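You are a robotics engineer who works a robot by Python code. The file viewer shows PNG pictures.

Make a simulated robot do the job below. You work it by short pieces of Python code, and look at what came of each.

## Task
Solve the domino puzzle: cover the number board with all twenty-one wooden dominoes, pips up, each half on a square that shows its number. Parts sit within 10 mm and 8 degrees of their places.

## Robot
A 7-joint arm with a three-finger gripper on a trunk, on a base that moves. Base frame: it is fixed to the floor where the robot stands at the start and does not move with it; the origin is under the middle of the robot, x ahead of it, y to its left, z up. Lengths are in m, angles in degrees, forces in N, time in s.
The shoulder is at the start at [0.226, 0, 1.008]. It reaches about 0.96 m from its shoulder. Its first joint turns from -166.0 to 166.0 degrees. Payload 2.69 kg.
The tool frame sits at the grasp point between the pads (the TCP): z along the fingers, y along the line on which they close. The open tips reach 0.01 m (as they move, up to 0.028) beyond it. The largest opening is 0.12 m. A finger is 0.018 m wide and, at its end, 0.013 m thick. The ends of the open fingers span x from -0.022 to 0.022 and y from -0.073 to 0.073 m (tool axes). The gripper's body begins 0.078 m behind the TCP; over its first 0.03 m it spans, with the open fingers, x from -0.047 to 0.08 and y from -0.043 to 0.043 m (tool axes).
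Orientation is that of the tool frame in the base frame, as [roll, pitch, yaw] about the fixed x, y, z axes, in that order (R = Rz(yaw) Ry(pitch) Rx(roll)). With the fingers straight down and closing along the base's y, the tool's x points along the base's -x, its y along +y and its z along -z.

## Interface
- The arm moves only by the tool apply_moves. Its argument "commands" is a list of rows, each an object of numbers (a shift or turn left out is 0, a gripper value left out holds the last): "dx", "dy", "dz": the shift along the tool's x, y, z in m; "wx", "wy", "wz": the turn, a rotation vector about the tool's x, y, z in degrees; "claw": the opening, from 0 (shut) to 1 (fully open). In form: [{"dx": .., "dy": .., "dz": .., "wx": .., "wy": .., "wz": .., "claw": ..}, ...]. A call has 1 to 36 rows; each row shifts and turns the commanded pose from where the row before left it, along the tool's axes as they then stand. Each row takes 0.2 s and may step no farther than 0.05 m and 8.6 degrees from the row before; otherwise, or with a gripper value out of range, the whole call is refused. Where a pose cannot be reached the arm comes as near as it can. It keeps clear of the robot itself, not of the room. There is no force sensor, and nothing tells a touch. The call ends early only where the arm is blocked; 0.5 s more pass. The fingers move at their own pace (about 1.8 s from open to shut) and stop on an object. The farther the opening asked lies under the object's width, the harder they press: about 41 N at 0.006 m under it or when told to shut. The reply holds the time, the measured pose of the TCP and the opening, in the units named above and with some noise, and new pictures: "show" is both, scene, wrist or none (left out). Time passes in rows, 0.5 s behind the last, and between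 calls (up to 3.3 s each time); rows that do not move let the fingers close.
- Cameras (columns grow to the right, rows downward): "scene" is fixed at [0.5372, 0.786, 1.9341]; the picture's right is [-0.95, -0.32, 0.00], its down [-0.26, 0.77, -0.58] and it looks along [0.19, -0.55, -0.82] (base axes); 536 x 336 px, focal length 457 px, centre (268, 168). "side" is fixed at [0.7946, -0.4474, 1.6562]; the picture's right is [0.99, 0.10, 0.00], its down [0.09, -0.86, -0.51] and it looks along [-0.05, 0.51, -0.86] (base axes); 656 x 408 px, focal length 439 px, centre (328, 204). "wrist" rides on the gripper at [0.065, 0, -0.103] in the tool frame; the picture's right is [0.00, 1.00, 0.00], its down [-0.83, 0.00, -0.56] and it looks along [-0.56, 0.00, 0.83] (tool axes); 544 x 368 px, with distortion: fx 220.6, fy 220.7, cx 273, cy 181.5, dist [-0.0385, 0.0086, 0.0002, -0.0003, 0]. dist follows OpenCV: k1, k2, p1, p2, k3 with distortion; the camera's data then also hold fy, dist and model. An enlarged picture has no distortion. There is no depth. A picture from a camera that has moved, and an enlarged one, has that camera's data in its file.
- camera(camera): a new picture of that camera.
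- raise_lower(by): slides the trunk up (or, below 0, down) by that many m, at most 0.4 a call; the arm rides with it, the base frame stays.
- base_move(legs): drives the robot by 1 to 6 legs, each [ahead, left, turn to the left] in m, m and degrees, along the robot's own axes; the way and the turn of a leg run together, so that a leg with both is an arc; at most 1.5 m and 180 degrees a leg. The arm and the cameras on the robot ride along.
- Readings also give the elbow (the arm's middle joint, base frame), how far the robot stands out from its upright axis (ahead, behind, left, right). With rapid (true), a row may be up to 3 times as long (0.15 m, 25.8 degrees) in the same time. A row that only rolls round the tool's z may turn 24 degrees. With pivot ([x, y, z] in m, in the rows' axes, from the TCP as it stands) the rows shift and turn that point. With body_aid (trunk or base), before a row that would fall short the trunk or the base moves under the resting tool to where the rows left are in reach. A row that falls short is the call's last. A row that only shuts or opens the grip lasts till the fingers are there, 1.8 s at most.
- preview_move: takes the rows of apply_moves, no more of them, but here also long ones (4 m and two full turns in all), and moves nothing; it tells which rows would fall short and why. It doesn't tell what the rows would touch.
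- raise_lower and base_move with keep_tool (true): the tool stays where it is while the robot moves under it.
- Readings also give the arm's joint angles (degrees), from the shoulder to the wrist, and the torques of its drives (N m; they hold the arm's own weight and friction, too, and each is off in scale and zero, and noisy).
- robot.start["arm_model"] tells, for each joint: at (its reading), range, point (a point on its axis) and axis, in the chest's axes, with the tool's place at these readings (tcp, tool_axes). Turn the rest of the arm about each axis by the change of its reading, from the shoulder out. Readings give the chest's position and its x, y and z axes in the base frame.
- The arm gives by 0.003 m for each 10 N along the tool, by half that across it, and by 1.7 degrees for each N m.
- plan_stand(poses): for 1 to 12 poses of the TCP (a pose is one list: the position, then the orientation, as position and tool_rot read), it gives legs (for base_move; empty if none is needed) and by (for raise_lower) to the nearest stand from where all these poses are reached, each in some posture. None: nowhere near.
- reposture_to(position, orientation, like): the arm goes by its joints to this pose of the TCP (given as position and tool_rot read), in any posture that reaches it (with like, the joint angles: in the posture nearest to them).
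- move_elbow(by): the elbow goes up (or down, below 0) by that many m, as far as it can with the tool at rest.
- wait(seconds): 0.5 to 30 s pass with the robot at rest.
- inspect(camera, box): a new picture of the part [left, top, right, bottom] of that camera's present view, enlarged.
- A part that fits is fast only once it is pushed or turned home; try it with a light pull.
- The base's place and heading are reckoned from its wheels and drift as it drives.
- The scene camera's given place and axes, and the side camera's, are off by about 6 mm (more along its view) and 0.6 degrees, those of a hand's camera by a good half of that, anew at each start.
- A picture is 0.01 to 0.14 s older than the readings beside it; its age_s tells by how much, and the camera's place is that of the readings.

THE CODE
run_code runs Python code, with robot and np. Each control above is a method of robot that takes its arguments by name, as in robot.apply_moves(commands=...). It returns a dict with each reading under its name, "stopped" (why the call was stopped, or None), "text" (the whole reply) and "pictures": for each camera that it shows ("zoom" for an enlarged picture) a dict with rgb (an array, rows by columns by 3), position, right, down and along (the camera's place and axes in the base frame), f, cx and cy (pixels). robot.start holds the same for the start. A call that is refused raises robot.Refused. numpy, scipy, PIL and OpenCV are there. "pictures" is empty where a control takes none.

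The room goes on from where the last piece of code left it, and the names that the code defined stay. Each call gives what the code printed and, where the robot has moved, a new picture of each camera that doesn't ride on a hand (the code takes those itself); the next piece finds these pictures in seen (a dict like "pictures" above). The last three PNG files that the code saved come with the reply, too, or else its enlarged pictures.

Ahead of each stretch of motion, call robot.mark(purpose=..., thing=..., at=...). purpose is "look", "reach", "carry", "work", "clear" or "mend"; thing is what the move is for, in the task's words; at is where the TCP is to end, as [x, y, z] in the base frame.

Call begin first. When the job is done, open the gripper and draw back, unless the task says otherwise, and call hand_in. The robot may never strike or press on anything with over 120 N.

Request:
begin()

```text
The code runs in /workdir/runs/start0.
time_s: 0.0
position: [0.4292, 0.2436, 1.0365]
tool_rot: [-180.0, 0.0, -180.0]
finger_gap: 0.1199
joint angles: [11.5, 101.5, -50.5, 121.8, 123.4, -115.2, 122.1]
joint torques: [-0.74, 9.65, 6.17, -4.39, -0.09, -0.03, -0.03]
elbow: [0.5711, -0.0419, 1.1036]
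trunk travel left (down, up): [-0.585, 0.028]
robot x, y, heading: [-0.0031, 0.0032, -0.0]
stands out: [0.647, 0.306, 0.323, 0.306]
chest position: [0.1255, 0.0001, 1.0084]
chest axes: [[1.0, 0.0, 0.0], [0.0, 1.0, 0.0], [0.0, 0.0, 1.0]]
at 0 s; pictures: scene, side
```

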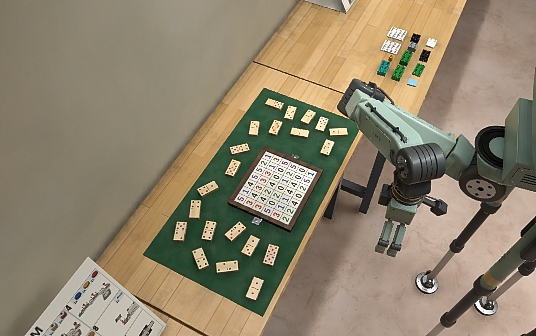

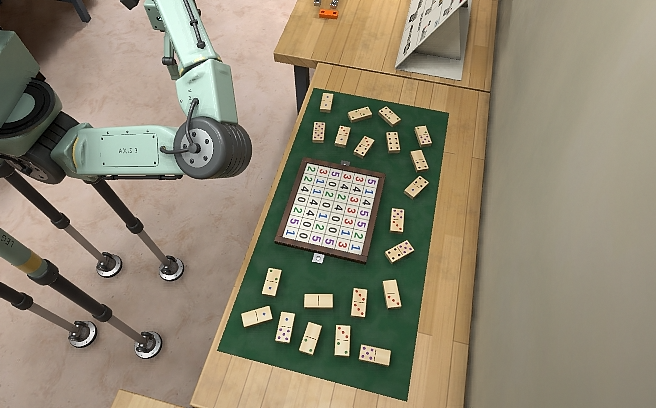

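```python
import json
print({k:(v if k!='pictures' else list(v.keys())) for k,v in robot.start.items()})
from PIL import Image
r=robot.inspect(camera="side", box=[265,150,395,280])
p=r['pictures']['zoom']
print({k:(v if k!='rgb' else v.shape) for k,v in p.items()})
print(r['text'])
```

```text
{'stopped': None, 'text': 'time_s: 0.0\nposition: [0.4292, 0.2436, 1.0365]\ntool_rot: [-180.0, 0.0, -180.0]\nfinger_gap: 0.1199\njoint angles: [11.5, 101.5, -50.5, 121.8, 123.4, -115.2, 122.1]\njoint torques: [-0.74, 9.65, 6.17, -4.39, -0.09, -0.03, -0.03]\nelbow: [0.5711, -0.0419, 1.1036]\ntrunk travel left (down, up): [-0.585, 0.028]\nrobot x, y, heading: [-0.0031, 0.0032, -0.0]\nstands out: [0.647, 0.306, 0.323, 0.306]\nchest position: [0.1255, 0.0001, 1.0084]\nchest axes: [[1.0, 0.0, 0.0], [0.0, 1.0, 0.0], [0.0, 0.0, 1.0]]', 'time_s': 0.0, 'position': [0.4292, 0.2436, 1.0365], 'tool_rot': [-180.0, 0.0, -180.0], 'finger_gap': 0.1199, 'joint angles': [11.5, 101.5, -50.5, 121.8, 123.4, -115.2, 122.1], 'joint torques': [-0.74, 9.65, 6.17, -4.39, -0.09, -0.03, -0.03], 'elbow': [0.5711, -0.0419, 1.1036], 'trunk travel left (down, up)': [-0.585, 0.028], 'robot x, y, heading': [-0.0031, 0.0032, -0.0], 'stands out': [0.647, 0.306, 0.323, 0.306], 'chest position': [0.1255, 0.0001, 1.0084], 'chest axes': [[1.0, 0.0, 0.0], [0.0, 1.0, 0.0], [0.0, 0.0, 1.0]], 'pictures': ['scene', 'wrist', 'side'], 'arm_model': {'at': [11.51, 101.46, -50.46, 121.83, 123.37, -115.16, 122.14], 'range': [[-164.0, 164.0], [-66.0, 124.0], [-147.0, 147.0], [2.0, 147.0], [-164.0, 164.0], [-115.0, 115.0], [-172.0, 172.0]], 'point': [[0.1, 0.0, 0.1], [0.1, 0.0, 0.0], [0.2037, -0.0211, 0.0214], [0.4468, -0.0429, 0.0935], [0.4207, 0.0541, 0.1601], [0.303, 0.2418, 0.2642], [0.303, 0.2418, 0.1942]], 'axis': [[0.0, 0.0,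 -1.0], [-0.1995, -0.9799, 0.0], [0.9604, -0.1956, 0.1986], [-0.2771, -0.5933, 0.7558], [-0.4811, 0.7666, 0.4254], [0.847, 0.5315, 0.0001], [0.0, 0.0002, -1.0]], 'slides': [False, False, False, False, False, False, False], 'tcp': [0.3029, 0.2418, 0.0288], 'tool_axes': [[-1.0, 0.0005, 0.0], [0.0005, 1.0, 0.0002], [0.0, 0.0002, -1.0]]}}
{'position': array([ 0.7946, -0.4474,  1.6562]), 'right': array([0.9947, 0.1032, 0.    ]), 'down': array([ 0.0889, -0.8567, -0.508 ]), 'along': array([-0.0524,  0.5053, -0.8613]), 'f': 1378.4, 'cx': 321.7, 'cy': 169.5, 'age_s': 0.054, 'rgb': (408, 656, 3)}
3.14 times; it has an f, cx and cy of its own
at 0 s; pictures: 002_zoom.png
```

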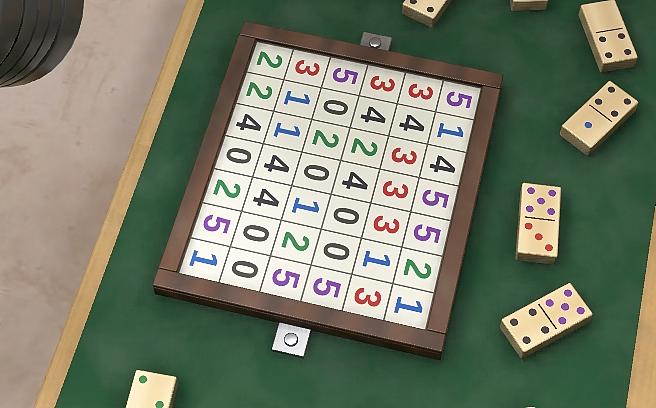

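```python
Z={}
def zoom(name,cam,box):
    r=robot.inspect(camera=cam, box=box); p=r['pictures']['zoom']; Z[name]=p
    Image.fromarray(p['rgb']).save(name+'.png'); return p
zoom('s_top','side',[290,80,450,180])
zoom('s_bot','side',[230,255,420,375])
zoom('s_mid','side',[320,160,480,275])
print(Z['s_top']['f'],Z['s_bot']['f'],Z['s_mid']['f'])
```

```text
1791.9 1493.3 1558.2
at 0 s; pictures: s_top.png, s_bot.png, s_mid.png
```

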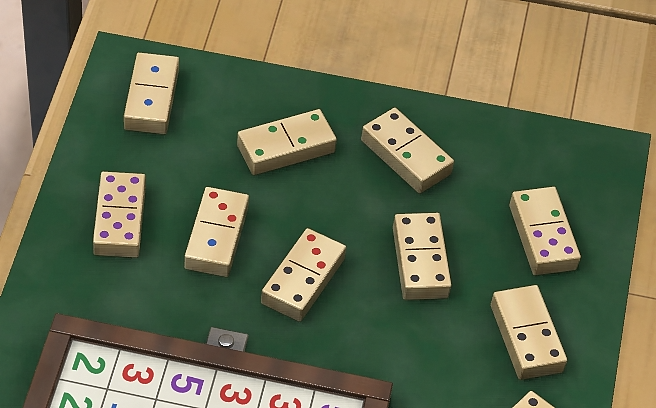

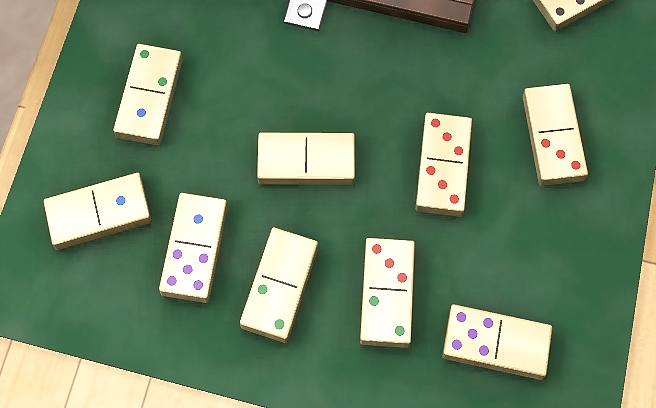

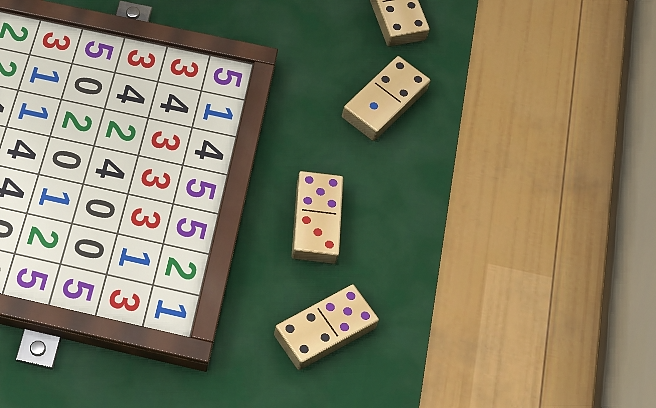

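```python
B=np.array([[2,3,5,3,3,5],[2,1,0,4,4,1],[4,1,2,2,3,4],[0,4,0,4,3,5],[2,4,1,0,3,5],[5,0,2,0,1,2],[1,0,5,5,3,1]])
sols=[]
def solve(cov,used,cur):
    idx=np.argwhere(~cov)
    if len(idx)==0: sols.append(list(cur)); return
    r,c=idx[0]
    for dr,dc in((0,1),(1,0)):
        r2,c2=r+dr,c+dc
        if r2<7 and c2<6 and not cov[r2,c2]:
            k=tuple(sorted((int(B[r,c]),int(B[r2,c2]))))
            if k in used: continue
            cov[r,c]=cov[r2,c2]=True; used.add(k); cur.append(((int(r),int(c)),(int(r2),int(c2))))
            solve(cov,used,cur)
            cov[r,c]=cov[r2,c2]=False; used.discard(k); cur.pop()
solve(np.zeros((7,6),bool),set(),[])
print(len(sols))
for s in sols:
    g=[[' ']*6 for _ in range(7)]
    for i,(a,b) in enumerate(s):
        g[a[0]][a[1]]=g[b[0]][b[1]]=chr(65+i)
    for r in range(7): print(' '.join(f"{g[r][c]}{B[r,c]}" for c in range(6)))
    print()
zoom('c_board','scene',[215,140,335,230])
zoom('c_top','scene',[220,85,360,175])
zoom('c_bot','scene',[150,175,310,305])
```

```text
1
A2 A3 B5 C3 D3 D5
E2 F1 B0 C4 G4 G1
E4 F1 H2 H2 I3 J4
K0 L4 M0 M4 I3 J5
K2 L4 N1 O0 O3 P5
Q5 R0 N2 S0 S1 P2
Q1 R0 T5 T5 U3 U1
at 0 s; pictures: c_board.png, c_top.png, c_bot.png
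```

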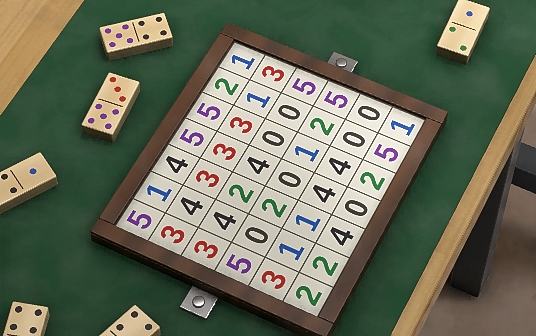

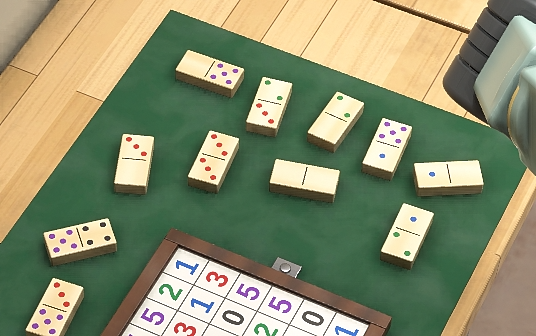

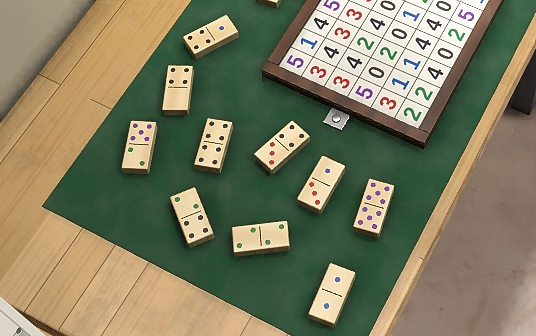

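```python
import cv2
def ray(p,u,v):
    if 'dist' in p and p.get('dist') is not None:
        K=np.array([[p['f'],0,p['cx']],[0,p.get('fy',p['f']),p['cy']],[0,0,1]])
        x,y=cv2.undistortPoints(np.array([[[u,v]]],float),K,np.array(p['dist'],float))[0,0]
    else:
        x,y=(u-p['cx'])/p['f'],(v-p['cy'])/p['f']
    d=np.array(p['along'])+x*np.array(p['right'])+y*np.array(p['down'])
    return np.array(p['position'],float),d/np.linalg.norm(d)
def tri(*obs):
    A=np.zeros((3,3));b=np.zeros(3);rs=[ray(*o) for o in obs]
    for o,d in rs:
        M=np.eye(3)-np.outer(d,d);A+=M;b+=M@o
    X=np.linalg.solve(A,b)
    return X,[np.linalg.norm(np.cross(X-o,d)) for o,d in rs]
def onz(p,u,v,z):
    o,d=ray(p,u,v); return o+d*(z-o[2])/d[2]
Z['s_board']=p
s=Z['s_board'];c=Z['c_board']
for n,a,b in [('r0c0 corner',(256,41),(315,319)),('r0c5',(481,86),(117,226)),('r6c5',(426,329),(235,42)),('r6c0',(179,272),(424,119)),('bolt',(376,42),(199,301)),('bolt2',(291,339),(342,62))]:
    print(n,tri((s,*a),(c,*b)))
print(tri((Z['s_top'],155,69),(Z['c_bot'],326,307)))
print(tri((Z['s_bot'],141,113),(Z['c_top'],413,219)))
print(tri((Z['s_top'],99,31),(Z['c_bot'],326,307)))
print(tri((Z['s_top'],650,134),(Z['c_bot'],43,207)))
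print(robot.start['pictures']['wrist'].keys())
Image.fromarray(robot.start['pictures']['wrist']['rgb']).save('w0.png')
```

```text
r0c0 corner (array([0.68116519, 0.18045888, 0.77653212]), [np.float64(0.003476000109348718), np.float64(0.00347600010934872)])
r0c5 (array([0.85592852, 0.15396802, 0.77902097]), [np.float64(0.0009630836573479649), np.float64(0.0009630836573481045)])
r6c5 (array([ 0.82758447, -0.05111442,  0.77610562]), [np.float64(0.0012966218598397846), np.float64(0.0012966218598399319)])
r6c0 (array([ 0.65207992, -0.02559542,  0.77731928]), [np.float64(0.002955028324303628), np.float64(0.0029550283243035833)])
bolt (array([0.77292031, 0.19237424, 0.77169656]), [np.float64(0.0016485501575718407), np.float64(0.0016485501575716323)])
bolt2 (array([ 0.73546596, -0.06527991,  0.76949187]), [np.float64(0.0019801525655375376), np.float64(0.0019801525655373125)])
(array([0.70804582, 0.40185637, 0.77989985]), [np.float64(0.002604031746080557), np.float64(0.002604031746080599)])
(array([ 0.64462665, -0.14630325,  0.77618324]), [np.float64(0.003091973208638695), np.float64(0.0030919732086389833)])
(array([0.68729509, 0.40821712, 0.80896065]), [np.float64(0.019266740860815465), np.float64(0.019266740860815493)])
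(array([1.0351073 , 0.39192782, 0.76509263]), [np.float64(0.0011136427730892525), np.float64(0.0011136427730896398)])
dict_keys(['position', 'right', 'down', 'along', 'f', 'cx', 'cy', 'fy', 'dist', 'model', 'age_s', 'rgb'])
at 0 s; pictures: w0.png
```

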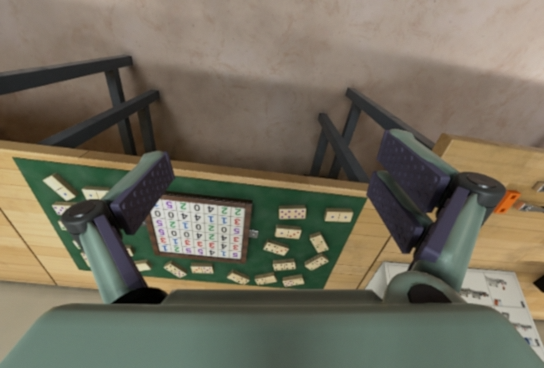

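```python
import time
def mosaic(cam,box,W,H,scale=6):
    w,h=W/scale,H/scale
    nx=int(np.ceil((box[2]-box[0])/(w-4)));ny=int(np.ceil((box[3]-box[1])/(h-4)))
    tiles=[]
    for j in range(ny):
        for i in range(nx):
            l=box[0]+(box[2]-box[0]-w)*(i/(nx-1) if nx>1 else .5); t=box[1]+(box[3]-box[1]-h)*(j/(ny-1) if ny>1 else .5)
            tiles.append(robot.inspect(camera=cam,box=[l,t,l+w,t+h])['pictures']['zoom'])
    return tiles
t0=time.time()
TS=mosaic('side',[225,80,445,385],656,408)
TC=mosaic('scene',[155,88,360,305],536,336)
print(len(TS),len(TC),time.time()-t0,[ (t['f'],t['cx'],t['cy']) for t in TS[:4]],[ (t['f'],t['cx'],t['cy']) for t in TC[:4]])
def merge(tiles):
    f=tiles[0]['f']
    x0=min(-t['cx']*f/t['f'] for t in tiles);y0=min(-t['cy']*f/t['f'] for t in tiles)
    x1=max((t['rgb'].shape[1]-t['cx'])*f/t['f'] for t in tiles);y1=max((t['rgb'].shape[0]-t['cy'])*f/t['f'] for t in tiles)
    W,H=int(x1-x0),int(y1-y0);cx,cy=-x0,-y0
    acc=np.zeros((H,W,3));wt=np.zeros((H,W))
    for t in tiles:
        s=f/t['f'];M=np.array([[s,0,(0.5-t['cx'])*s+cx-0.5],[0,s,(0.5-t['cy'])*s+cy-0.5]])
        h,w=t['rgb'].shape[:2]
        m=np.minimum.outer(np.minimum(np.arange(h),np.arange(h)[::-1]),np.minimum(np.arange(w),np.arange(w)[::-1])).astype(np.float32)+0.01
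        mm=cv2.warpAffine(m,M,(W,H));acc+=cv2.warpAffine(t['rgb'].astype(np.float32),M,(W,H),borderMode=cv2.BORDER_REPLICATE)*mm[...,None];wt+=mm
    out={k:tiles[0][k] for k in('position','right','down','along')}
    out.update(f=f,cx=cx,cy=cy,rgb=(acc/np.maximum(wt,1e-6)[...,None]).clip(0,255).astype(np.uint8))
    return out
MS=merge(TS);MC=merge(TC)
Image.fromarray(MS['rgb']).save('ms.png');Image.fromarray(MC['rgb']).save('mc.png')
print(MS['rgb'].shape,MC['rgb'].shape)
```

```text
15 15 17.546333074569702 [(2635.2, 618.1, 744.0), (2633.6, 286.0, 743.7), (2635.2, -46.1, 744.0), (2635.2, 618.1, 388.8)] [(2744.5, 678.1, 480.0), (2742.4, 331.0, 479.8), (2744.5, -16.1, 480.0), (2744.5, 678.1, 238.8)]
(1830, 1320, 3) (1302, 1230, 3)
at 0 s; pictures: ms.png, mc.png
```

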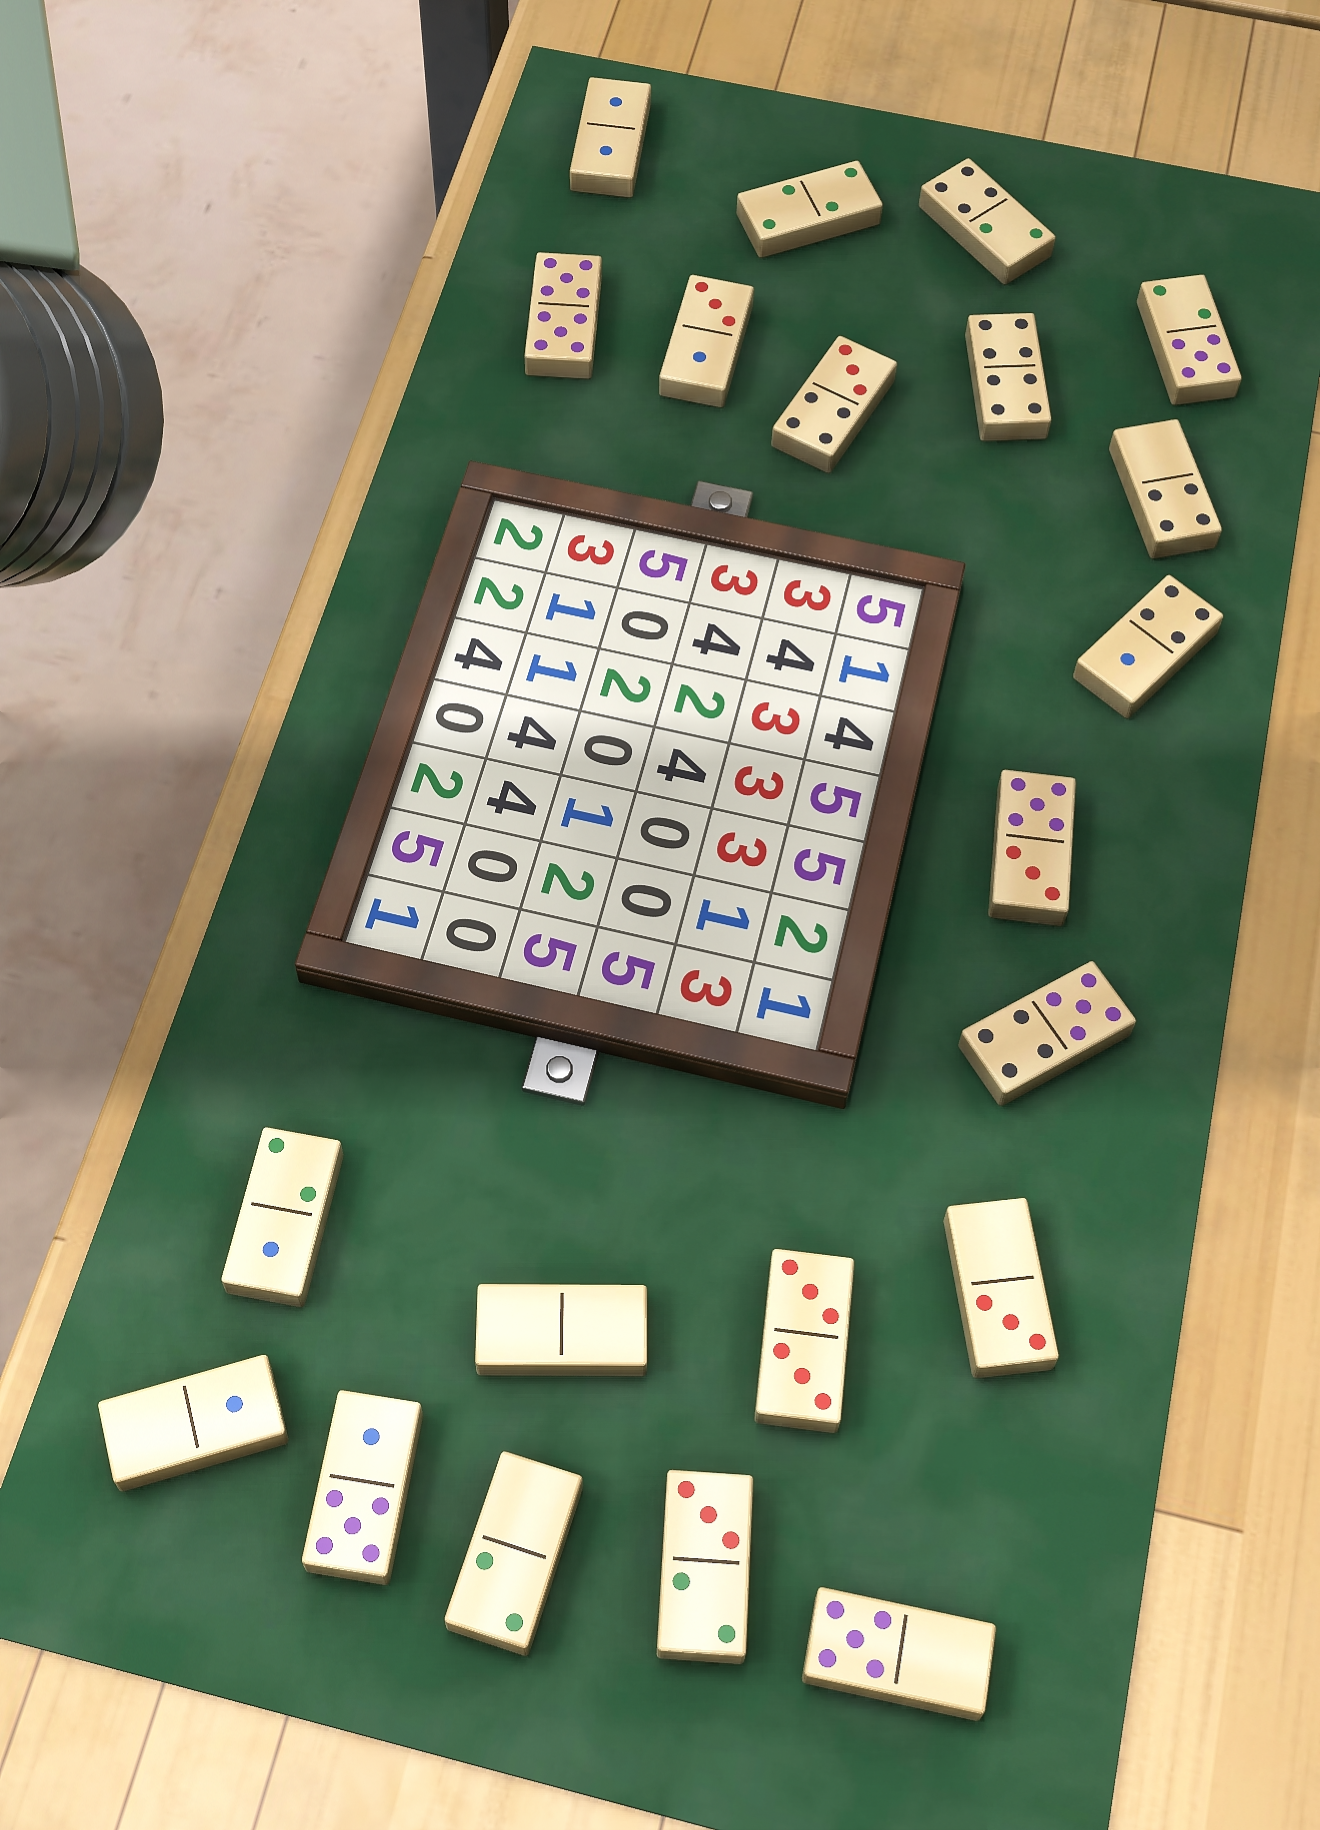

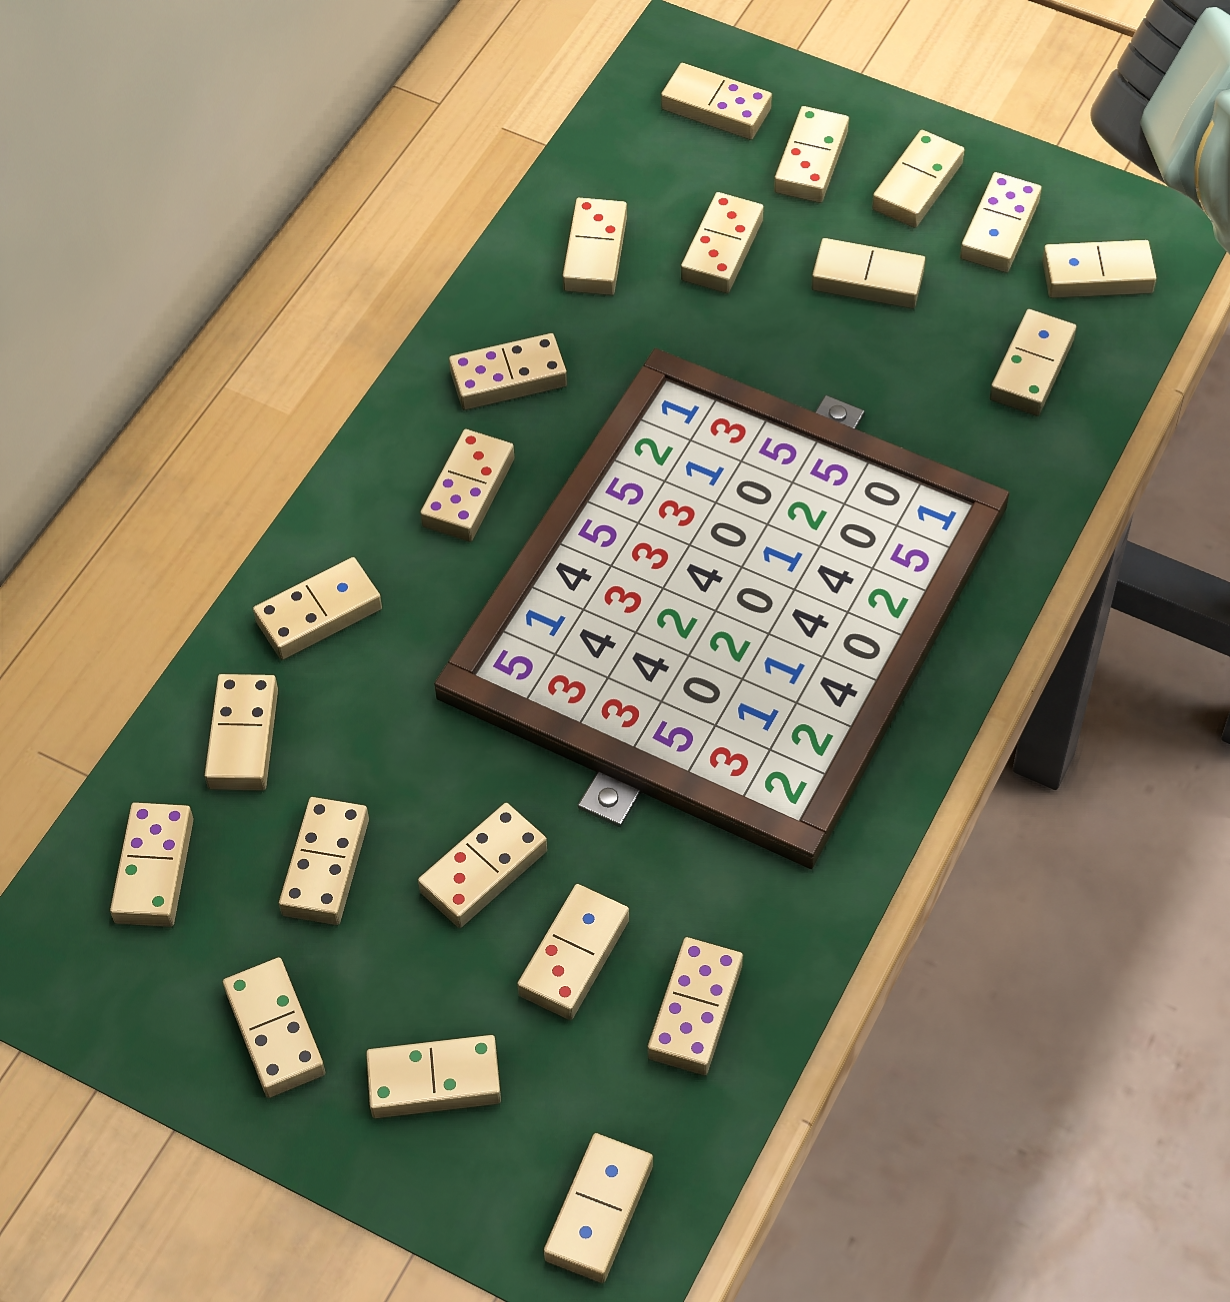

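```python
from scipy.spatial.transform import Rotation as Rot
from scipy.optimize import least_squares
def camR(p): 
    R=np.array([p['right'],p['down'],p['along']],float).T
    U,_,Vt=np.linalg.svd(R); return U@Vt
class Cam:
    def __init__(s,R,t,f,cx,cy,rgb=None): s.R=np.array(R);s.t=np.array(t,float);s.f=f;s.cx=cx;s.cy=cy;s.rgb=rgb
    def proj(s,X):
        Y=(np.asarray(X,float)-s.t)@s.R
        return np.stack([s.f*Y[...,0]/Y[...,2]+s.cx,s.f*Y[...,1]/Y[...,2]+s.cy],-1)
    def norm(s,uv):
        uv=np.asarray(uv,float);return np.stack([(uv[...,0]-s.cx)/s.f,(uv[...,1]-s.cy)/s.f],-1)
    def onz(s,uv,z):
        n=s.norm(uv);d=np.concatenate([n,np.ones(n.shape[:-1]+(1,))],-1)@s.R.T
        return s.t+d*((z-s.t[2])/d[...,2:3])
def mk(p): return Cam(camR(p),p['position'],p['f'],p['cx'],p['cy'],p['rgb'])
cS=mk(MS);cC=mk(MC)
def rect(cam,O,ex,ey,hx,hy,res):
    # image: column along ex, row along -ey ; returns img and function px->3D
    xs=np.arange(-hx,hx+1e-9,res);ys=np.arange(hy,-hy-1e-9,-res)
    X=np.asarray(O)+xs[None,:,None]*np.asarray(ex)+ys[:,None,None]*np.asarray(ey)
    uv=cam.proj(X).astype(np.float32)-0.5
    im=cv2.remap(cam.rgb,uv[...,0],uv[...,1],cv2.INTER_LINEAR,borderMode=cv2.BORDER_CONSTANT)
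    return im,xs,ys
def ax(yaw): 
    a=np.radians(yaw);return np.array([np.cos(a),np.sin(a),0]),np.array([-np.sin(a),np.cos(a),0])
init={(1,1):[(615,102),(606,150)],(2,2):[(779,207),(841,190)],(4,2):[(966,190),(1011,231)],(5,5):[(566,278),(560,332)],(3,1):[(715,304),(699,357)],(3,4):[(852,370),(818,417)],(4,4):[(1005,338),(1014,394)],(2,5):[(1182,302),(1201,356)],(0,4):[(1156,450),(1179,507)],(4,1):[(1175,614),(1127,659)],(5,3):[(1037,804),(1033,873)],(4,5):[(1015,1043),(1083,1007)],(2,1):[(292,1170),(271,1249)],(0,0):[(519,1324),(604,1324)],(3,3):[(810,1291),(802,1376)],(0,3):[(995,1240),(1011,1322)],(0,1):[(148,1428),(234,1404)],(1,5):[(371,1437),(352,1525)],(0,2):[(529,1503),(499,1591)],(3,2):[(708,1514),(704,1607)],(5,0):[(855,1639),(947,1658)]}
D={}
for (a,b),(pa,pb) in init.items():
    if a>b: a,b,pa,pb=b,a,pb,pa
    A=cS.onz(pa,0.778);Bq=cS.onz(pb,0.778);d=Bq-A
    D[(a,b)]=np.array([*(A+Bq)[:2]/2,np.degrees(np.arctan2(d[1],d[0]))])  # +x of the domino points to the higher half
    print((a,b),D[(a,b)].round(4),np.linalg.norm(d).round(4))
def sheet(ims,n):
    h,w=ims[0].shape[:2];ims=list(ims)+[np.zeros_like(ims[0])]*((-len(ims))%n)
    return np.vstack([np.hstack(ims[i:i+n]) for i in range(0,len(ims),n)])
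ims=[rect(cS,[*D[k][:2],0.778],*ax(D[k][2]),0.035,0.022,0.0002)[0] for k in sorted(D)]
Image.fromarray(sheet(ims,4)).save('sheet.png')
```

```text
(1, 1) [  0.7045   0.3881 -91.9165] 0.0293
(2, 2) [ 0.7965  0.3543 25.6122] 0.0294
(2, 4) [  0.8749   0.3554 133.1966] 0.0298
(5, 5) [  0.6951   0.2831 -88.4043] 0.0299
(1, 3) [ 0.7577  0.2755 81.7205] 0.0298
(3, 4) [   0.8141    0.2473 -115.71  ] 0.0292
(4, 4) [  0.8865   0.2696 -81.1424] 0.0301
(2, 5) [  0.9632   0.2976 -74.7429] 0.0299
(0, 4) [  0.9528   0.2174 -71.6158] 0.0296
(1, 4) [ 0.9462  0.139  50.9418] 0.03
(3, 5) [9.02600e-01 4.29000e-02 8.84398e+01] 0.03
(4, 5) [ 9.09500e-01 -3.40000e-02  3.48126e+01] 0.0296
(1, 2) [ 0.6434 -0.1325 85.2804] 0.0296
(0, 0) [ 0.7457 -0.1635  5.9236] 0.0291
(3, 3) [  0.8292  -0.1581 -91.3701] 0.03
(0, 3) [  0.8956  -0.1325 -77.5698] 0.0295
(0, 1) [ 0.6254 -0.2079 22.0074] 0.0294
(1, 5) [  0.6857  -0.2235 -93.5672] 0.0295
(0, 2) [   0.7388   -0.2397 -102.15  ] 0.0299
(2, 3) [ 0.8018 -0.2375 92.4462] 0.0299
(0, 5) [  0.8665  -0.2588 174.5255] 0.0299
at 0 s; pictures: sheet.png
```

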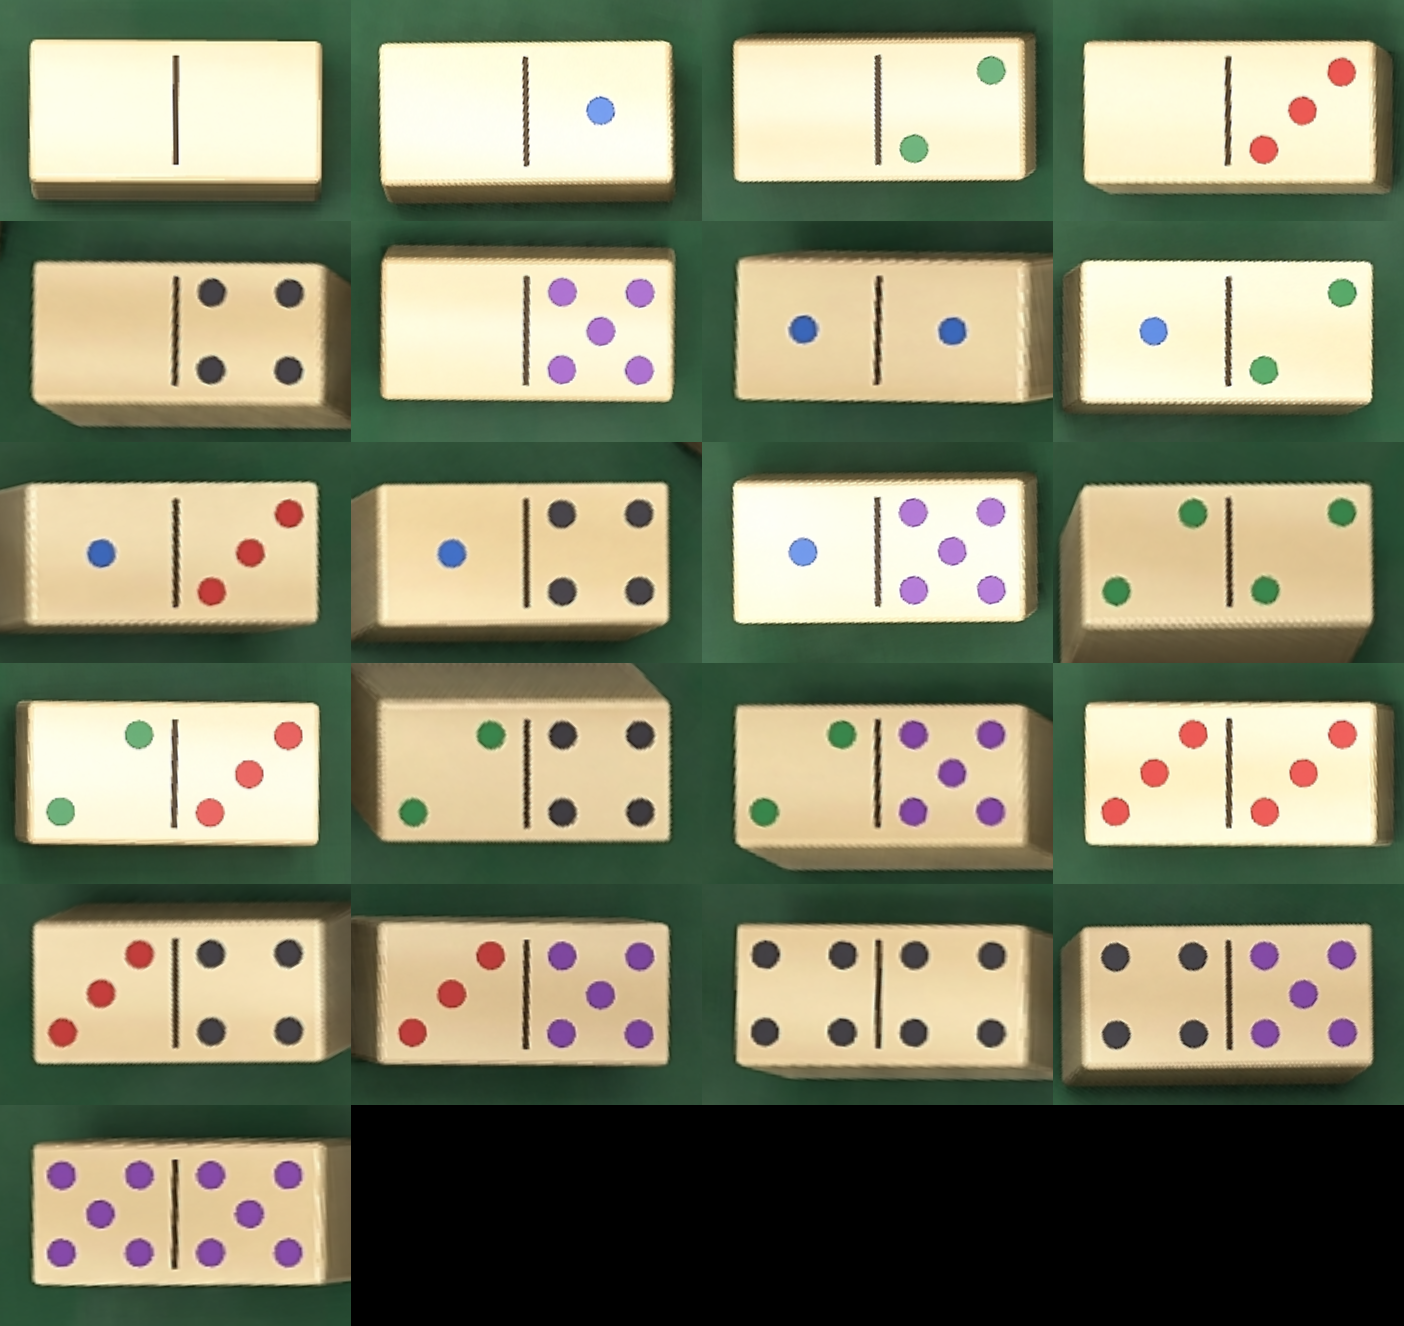

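```python
PAT={0:[],1:[(0,0)],2:[(-1,-1),(1,1)],3:[(-1,-1),(0,0),(1,1)],4:[(-1,-1),(1,1),(-1,1),(1,-1)],5:[(-1,-1),(1,1),(-1,1),(1,-1),(0,0)]}
G=dict(h=0.0149,d=0.0077,ll=0.0109,pitch=0.0298)
def feats(k,g=None):
    g=g or G
    P=[(-g['h']+i*g['d'],j*g['d']) for i,j in PAT[k[0]]]+[(g['h']+i*g['d'],j*g['d']) for i,j in PAT[k[1]]]
    return np.array(P+[(0,-g['ll']*0.6),(0,g['ll']*0.6)])
def tmpl(k,res,hx=0.032,hy=0.017):
    xs=np.arange(-hx,hx+1e-9,res);ys=np.arange(hy,-hy-1e-9,-res);X,Y=np.meshgrid(xs,ys)
    t=((abs(X)<0.029)&(abs(Y)<0.014)).astype(np.float32)
    for x,y in feats(k)[:-2]: t[(X-x)**2+(Y-y)**2<0.0028**2]=0.1
    t[(abs(X)<0.0007)&(abs(Y)<0.011)]=0.1
    return t
def woodness(im):
    f=im.astype(np.float32); return np.minimum(f[...,0],f[...,1]*1.1)
def coarse(cam,k,O,ex,ey,rng=0.012,angs=(0,),res=0.0004):
    best=None;t=cv2.GaussianBlur(tmpl(k,res),(0,0),1)
    for a in angs:
        c,s_=np.cos(np.radians(a)),np.sin(np.radians(a));e1=c*ex+s_*ey;e2=-s_*ex+c*ey
        im,xs,ys=rect(cam,O,e1,e2,0.032+rng,0.017+rng,res)
        m=cv2.matchTemplate(woodness(im),t,cv2.TM_CCOEFF_NORMED);_,v,_,loc=cv2.minMaxLoc(m)
        x=xs[loc[0]]+0.032;y=ys[loc[1]]-0.017
        if best is None or v>best[0]: best=(v,np.asarray(O)+x*e1+y*e2,e1,e2)
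    return best
def detect(cam,k,O,ex,ey,res=0.0001):
    """returns {feature index: pixel}"""
    im,xs,ys=rect(cam,O,ex,ey,0.032,0.017,res);w=cv2.GaussianBlur(woodness(im),(0,0),1.0)
    gch=cv2.GaussianBlur(im.astype(np.float32),(0,0),1.0)
    X,Y=np.meshgrid(xs,ys);F=feats(k);out={}
    nums=[k[0]]*len(PAT[k[0]])+[k[1]]*len(PAT[k[1]])
    for i,(x,y) in enumerate(F[:-2]):
        ok=True
        ch=gch[...,1] if nums[i] in(3,5,4) else gch[...,0]
        for it in range(3):
            r2=(X-x)**2+(Y-y)**2
            ring=ch[(r2>0.0036**2)&(r2<0.0044**2)];core=ch[r2<0.0015**2]
            if len(ring)==0 or len(core)==0: ok=False;break
            bg=np.median(ring);fg=np.median(core)
            if bg-fg<25: ok=False;break
            m=np.clip(((bg-ch)/(bg-fg)-0.3)/0.4,0,1)*(r2<0.0042**2)
            x,y=(m*X).sum()/m.sum(),(m*Y).sum()/m.sum()
        if not ok: continue
        area=m.sum()*res**2/(np.pi*0.0028**2)
        if 0.8<area<1.25 and np.percentile(ring,3)>bg-0.35*(bg-fg): out[i]=cam.proj(np.asarray(O)+x*ex+y*ey)
    # centre line
    sel=abs(xs)<0.0028;rows=np.where(abs(ys)<0.0095)[0];pts=[]
    for r in rows:
        pr=w[r,sel];bg=np.percentile(pr,75);fg=pr.min()
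        if bg-fg<30: continue
        m=np.clip((bg-pr)/(bg-fg)-0.35,0,1);pts.append((ys[r],(m*xs[sel]).sum()/m.sum()))
    if len(pts)>0.9*len(rows):
        pts=np.array(pts);co=np.polyfit(pts[:,0],pts[:,1],1)
        if np.std(np.polyval(co,pts[:,0])-pts[:,1])<0.00015:
            yy=np.arange(-0.0132,0.0132,res);xx=np.polyval(co,yy)
            def samp(dx): return cv2.remap(w,((xx+dx-xs[0])/res).astype(np.float32)[None],((ys[0]-yy)/res).astype(np.float32)[None],cv2.INTER_LINEAR)[0]
            pr=(samp(0.0018)+samp(-0.0018))/2-samp(0);lev=np.median(pr[abs(yy)<0.009])
            m=np.clip((pr/lev-0.3)/0.4,0,1);L=m.sum()*res;yc=(m*yy).sum()/m.sum()
            if 0.0205<L<0.0232:
                for j,sg in((len(F)-2,-1),(len(F)-1,1)):
                    y=yc+sg*0.6*G['ll'];out[j]=cam.proj(np.asarray(O)+np.polyval(co,y)*ex+y*ey)
    return out
OBS={}
for nm,cam in(('S',cS),('C',cC)):
    for k in sorted(D):
        v,O,e1,e2=coarse(cam,k,np.array([*D[k][:2],0.778]),*ax(D[k][2]),angs=(-2,-1,0,1,2))
        o=detect(cam,k,O,e1,e2);OBS[nm,k]=o
        print(nm,k,round(v,2),len(o),len(feats(k)),end=' | ')
# board: frame origin at centre, ex along increasing column, ey toward row 0
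def gridpt(i,j,p): return np.array([(j-3)*p,(3.5-i)*p])   # line index i (0..7), j (0..6)
def griddet(cam,bp,pitch,z,rng=0.004,res=0.0001,mask=None):
    ex,ey=ax(bp[2]);out={}
    H,W=cam.rgb.shape[:2]
    for i in range(1,7):
        for j in range(1,6):
            if mask is not None and not mask(i,j): continue
            g=gridpt(i,j,pitch);O=np.array([bp[0],bp[1],z])+g[0]*ex+g[1]*ey
            uv=cam.proj(np.array([O+a*ex*0.008+b*ey*0.008 for a in(-1,1) for b in (-1,1)]))
            if uv.min()<0 or uv[:,0].max()>W or uv[:,1].max()>H: continue
            ok=True
            for it,h in enumerate((rng+0.001,0.003,0.003)):
                im,xs,ys=rect(cam,O,ex,ey,h,h,res);g_=im.astype(np.float32).mean(2)
                if np.median(g_)<110: ok=False;break
                c=[]
                for pr,co in((np.median(g_,0),xs),(np.median(g_,1),ys)):
                    pr=cv2.GaussianBlur(pr[None],(0,0),1.5)[0];bg=np.median(pr);fg=pr.min()
                    if bg-fg<18: ok=False;break
                    m=np.clip((bg-pr)/(bg-fg)-0.4,0,1)*(abs(co-co[pr.argmin()])<0.0012);c.append((m*co).sum()/m.sum())
                if not ok: break
                O=O+c[0]*ex+c[1]*ey
            if ok and abs(c[0])<0.0002 and abs(c[1])<0.0002 and np.percentile(g_,45)>0.85*np.percentile(g_,90): out[i,j]=cam.proj(O)
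    return out
for nm,cam,cs in(('S',cS,[(495,501),(921,588),(816,1047),(347,940)]),('C',cC,[(803,822),(477,672),(667,381),(972,506)])):
    Pq=cam.onz(np.array(cs,float),0.777);ctr=Pq.mean(0);d=(Pq[1]-Pq[0])+(Pq[2]-Pq[3]);bp=[ctr[0],ctr[1],np.degrees(np.arctan2(d[1],d[0]))]
    OBS[nm,'grid']=griddet(cam,bp,np.linalg.norm(d)/12,0.777);print('\n',nm,bp,np.linalg.norm(d)/12,len(OBS[nm,'grid']))
```

```text
S (0, 0) 0.98 2 2 | S (0, 1) 0.98 3 3 | S (0, 2) 0.98 4 4 | S (0, 3) 0.96 5 5 | S (0, 4) 0.94 6 6 | S (0, 5) 0.97 7 7 | S (1, 1) 0.95 4 4 | S (1, 2) 0.97 5 5 | S (1, 3) 0.95 6 6 | S (1, 4) 0.95 7 7 | S (1, 5) 0.96 8 8 | S (2, 2) 0.93 6 6 | S (2, 3) 0.98 7 7 | S (2, 4) 0.93 8 8 | S (2, 5) 0.92 9 9 | S (3, 3) 0.97 8 8 | S (3, 4) 0.95 9 9 | S (3, 5) 0.96 10 10 | S (4, 4) 0.94 10 10 | S (4, 5) 0.96 11 11 | S (5, 5) 0.94 12 12 | C (0, 0) 0.99 2 2 | C (0, 1) 0.98 3 3 | C (0, 2) 0.96 4 4 | C (0, 3) 0.96 5 5 | C (0, 4) 0.95 6 6 | C (0, 5) 0.96 7 7 | C (1, 1) 0.98 4 4 | C (1, 2) 0.98 5 5 | C (1, 3) 0.97 6 6 | C (1, 4) 0.95 7 7 | C (1, 5) 0.95 8 8 | C (2, 2) 0.97 6 6 | C (2, 3) 0.95 7 7 | C (2, 4) 0.97 8 8 | C (2, 5) 0.94 9 9 | C (3, 3) 0.95 8 8 | C (3, 4) 0.96 9 9 | C (3, 5) 0.95 10 10 | C (4, 4) 0.94 10 10 | C (4, 5) 0.96 11 11 | C (5, 5) 0.96 12 12 | 
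 S [np.float64(0.7522341758556471), np.float64(0.06363982860386386), np.float64(-8.104209359049213)] 0.02958151308739403 30

 C [np.float64(0.7555923157142956), np.float64(0.06412032332827597), np.float64(-8.653811837490904)] 0.029600346889068176 29
at 0 s; pictures: none, as the robot has not moved
```

```python
KEYS=sorted(D)
def dompts(k,pose,z,g=None):
    F=feats(k,g);ex,ey=ax(pose[2]);return np.array([pose[0],pose[1],z])+F[:,:1]*ex+F[:,1:]*ey
def pert(cam,v): return Cam(Rot.from_rotvec(v[:3]).as_matrix()@cam.R,cam.t+v[3:6],cam.f,cam.cx,cam.cy,cam.rgb)
def res0(x):
    cams={'S':pert(cS,x[:6]),'C':pert(cC,x[6:12])};zt,zb,pitch,h,d=x[12:17];bp=x[17:20];g=dict(G,h=h,d=d);r=[]
    for nm,cam in cams.items():
        for n,k in enumerate(KEYS):
            o=OBS[nm,k];P=dompts(k,x[20+3*n:23+3*n],zt,g);ii=list(o)
            r.append(((cam.proj(P[ii])-np.array([o[i] for i in ii]))/0.3).ravel())
        o=OBS[nm,'grid'];ex,ey=ax(bp[2]);gp=np.array([gridpt(i,j,pitch) for i,j in o])
        P=np.array([bp[0],bp[1],zb])+gp[:,:1]*ex+gp[:,1:]*ey
        r.append(((cam.proj(P)-np.array(list(o.values())))/0.3).ravel())
    for v in(x[:6],x[6:12]): r+= [v[:3]/np.radians(0.4),v[3:]/0.005]
    return np.concatenate(r)
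x0=np.concatenate([np.zeros(12),[0.778,0.777,0.0296,0.0149,0.0077,0.753,0.064,-8.3]]+[D[k] for k in KEYS])
sol=least_squares(res0,x0,x_scale='jac');x=sol.x
cov=np.linalg.inv(sol.jac.T@sol.jac);sd=np.sqrt(np.diag(cov))
print(np.sqrt(np.mean(sol.fun**2))*0.3,np.degrees(x[:3]),x[3:6],np.degrees(x[6:9]),x[9:12]);print(x[12:20],sd[12:20])
cS1=pert(cS,x[:6]);cC1=pert(cC,x[6:12]);X0=x.copy()
D1={k:x[20+3*n:23+3*n] for n,k in enumerate(KEYS)}
def tri2(*obs):
    A=np.zeros((3,3));b=np.zeros(3);rs=[]
    for cam,uv in obs:
        d=cam.R@np.array([*cam.norm(uv),1]);d/=np.linalg.norm(d);M=np.eye(3)-np.outer(d,d);A+=M;b+=M@cam.t;rs.append((cam.t,d))
    X=np.linalg.solve(A,b);return X.round(4),[round(float(np.linalg.norm(np.cross(X-o,d))),5) for o,d in rs]
print('mat corner',tri2((cS1,(532,46)),(cC1,(0,0))))
w=robot.inspect(camera='wrist',box=[0,0,544,368])['pictures']['zoom'];print({k:v for k,v in w.items() if k!='rgb'})
Image.fromarray(w['rgb']).save('w0u.png')
zoom('c_grip','scene',[350,195,450,260]);zoom('s_grip','side',[130,0,260,110])
```

```text
0.0506408306654668 [ 0.08333737 -0.27929995  0.01044425] [-0.00052429 -0.00256589 -0.00470217] [-0.15794654  0.19259989  0.13556204] [0.00052429 0.00256588 0.00470217]
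[ 7.77447777e-01  7.75504214e-01  2.97314296e-02  1.48646591e-02
  7.72857548e-03  7.56010260e-01  5.99933782e-02 -8.13326804e+00] [4.10646706e-03 4.10731143e-03 6.10569507e-05 3.20881676e-05
 1.74199272e-05 3.56791862e-03 3.56059658e-03 2.13389548e-01]
mat corner (array([0.8621, 0.1233, 1.1827]), [0.15964, 0.15964])
{'position': array([0.3645, 0.243 , 1.1404]), 'right': array([-4.9e-03,  1.0e+00, -4.0e-04]), 'down': array([0.8308, 0.0044, 0.5565]), 'along': array([ 0.5565,  0.0023, -0.8309]), 'f': 211.1, 'cx': 272.5, 'cy': 184.2, 'age_s': 0.043}
at 0 s; pictures: w0u.png, c_grip.png, s_grip.png
```

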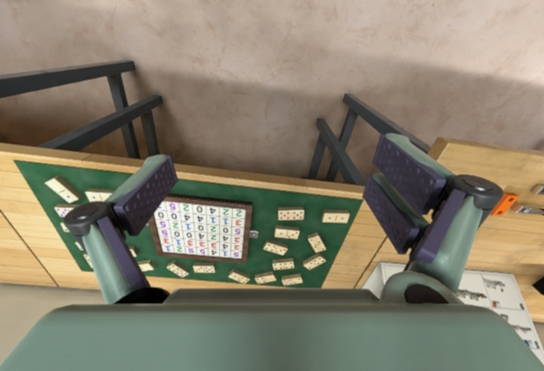

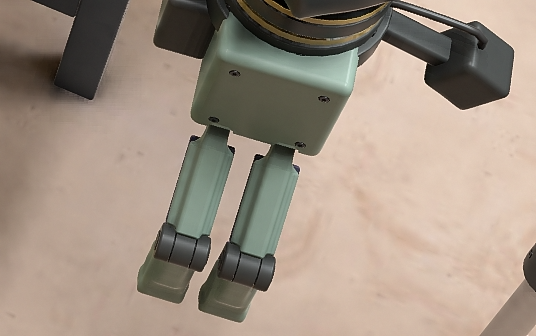

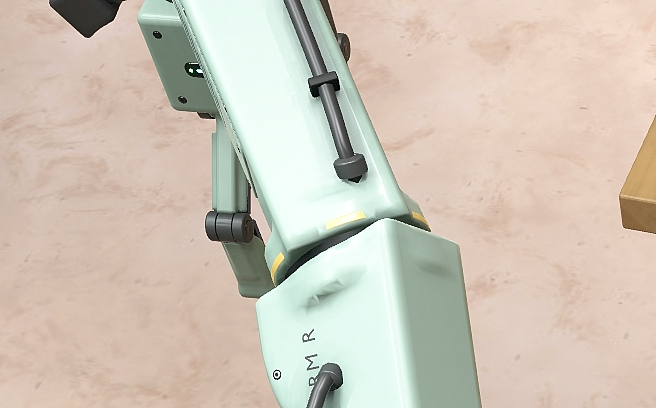

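```python
print(robot.start['pictures']['wrist']['position'],robot.start['pictures']['wrist']['right'],robot.start['pictures']['wrist']['along'])
for i in range(6):
    r=robot.camera(camera='wrist');w=r['pictures']['wrist'];print(w['position'],w['right'],w['along'],w['age_s'])
print(r['text'],list(r.keys()))
def crop(img,c,h,s):
    c=np.array(c,int);im=Image.fromarray(img).crop((c[0]-h,c[1]-h,c[0]+h,c[1]+h)).resize((2*h*s,2*h*s),Image.BICUBIC);return np.array(im)
# rectified views of the board at the board's surface height
bp=X0[17:20];ex,ey=ax(bp[2])
a=rect(cS1,[bp[0],bp[1],X0[13]],ex,ey,0.125,0.15,0.0003)[0];b=rect(cC1,[bp[0],bp[1],X0[13]],ex,ey,0.125,0.15,0.0003)[0]
Image.fromarray(np.hstack([a,b])).save('brd.png')
# height of a patch by stereo matching
def zmatch(O,hx,hy,e1,e2,zs,res=0.0002):
    out=[]
    for z in zs:
        a=rect(cS1,[O[0],O[1],z],e1,e2,hx,hy,res)[0].astype(np.float32);b=rect(cC1,[O[0],O[1],z],e1,e2,hx,hy,res)[0].astype(np.float32)
        a=a.mean(2);b=b.mean(2);a=cv2.GaussianBlur(a,(0,0),1.5)-cv2.GaussianBlur(a,(0,0),12);b=cv2.GaussianBlur(b,(0,0),1.5)-cv2.GaussianBlur(b,(0,0),12)
        out.append((a*b).sum()/np.sqrt((a*a).sum()*(b*b).sum()))
    i=int(np.argmax(out));return round(zs[i],5),round(float(out[i]),2)
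zs=np.arange(0.755,0.79,0.0002)
for pt in[(850,110),(1100,170),(660,1822),(230,1700)]:
    O=cS1.onz(pt,0.765);print('mat edge',pt,O.round(3),zmatch(O,0.025,0.006,ex,ey,zs))
for pt in[(1240,950),(1200,1480)]:
    O=cS1.onz(pt,0.765);print('wood',pt,O.round(3),zmatch(O,0.01,0.02,ex,ey,zs))
```

```text
[0.3645 0.243  1.1404] [-4.9e-03  1.0e+00 -4.0e-04] [ 0.5565  0.0023 -0.8309]
[0.3645 0.243  1.1404] [-4.9e-03  1.0e+00 -4.0e-04] [ 0.5565  0.0023 -0.8309] 0.043
[0.3645 0.243  1.1404] [-4.9e-03  1.0e+00 -4.0e-04] [ 0.5565  0.0023 -0.8309] 0.043
[0.3645 0.243  1.1404] [-4.9e-03  1.0e+00 -4.0e-04] [ 0.5565  0.0023 -0.8309] 0.043
[0.3645 0.243  1.1404] [-4.9e-03  1.0e+00 -4.0e-04] [ 0.5565  0.0023 -0.8309] 0.043
[0.3645 0.243  1.1404] [-4.9e-03  1.0e+00 -4.0e-04] [ 0.5565  0.0023 -0.8309] 0.043
[0.3645 0.243  1.1404] [-4.9e-03  1.0e+00 -4.0e-04] [ 0.5565  0.0023 -0.8309] 0.043
taken ['stopped', 'text', 'taken', 'pictures']
mat edge (850, 110) [0.815 0.417 0.765] (np.float64(0.7628), 0.98)
mat edge (1100, 170) [0.929 0.393 0.765] (np.float64(0.7634), 0.77)
mat edge (660, 1822) [ 0.798 -0.319  0.765] (np.float64(0.7628), 0.43)
mat edge (230, 1700) [ 0.657 -0.297  0.765] (np.float64(0.7628), 0.95)
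wood (1240, 950) [0.985 0.007 0.765] (np.float64(0.7624), 0.98)
wood (1200, 1480) [ 0.968 -0.193  0.765] (np.float64(0.7616), 0.99)
at 0 s; pictures: brd.png
```

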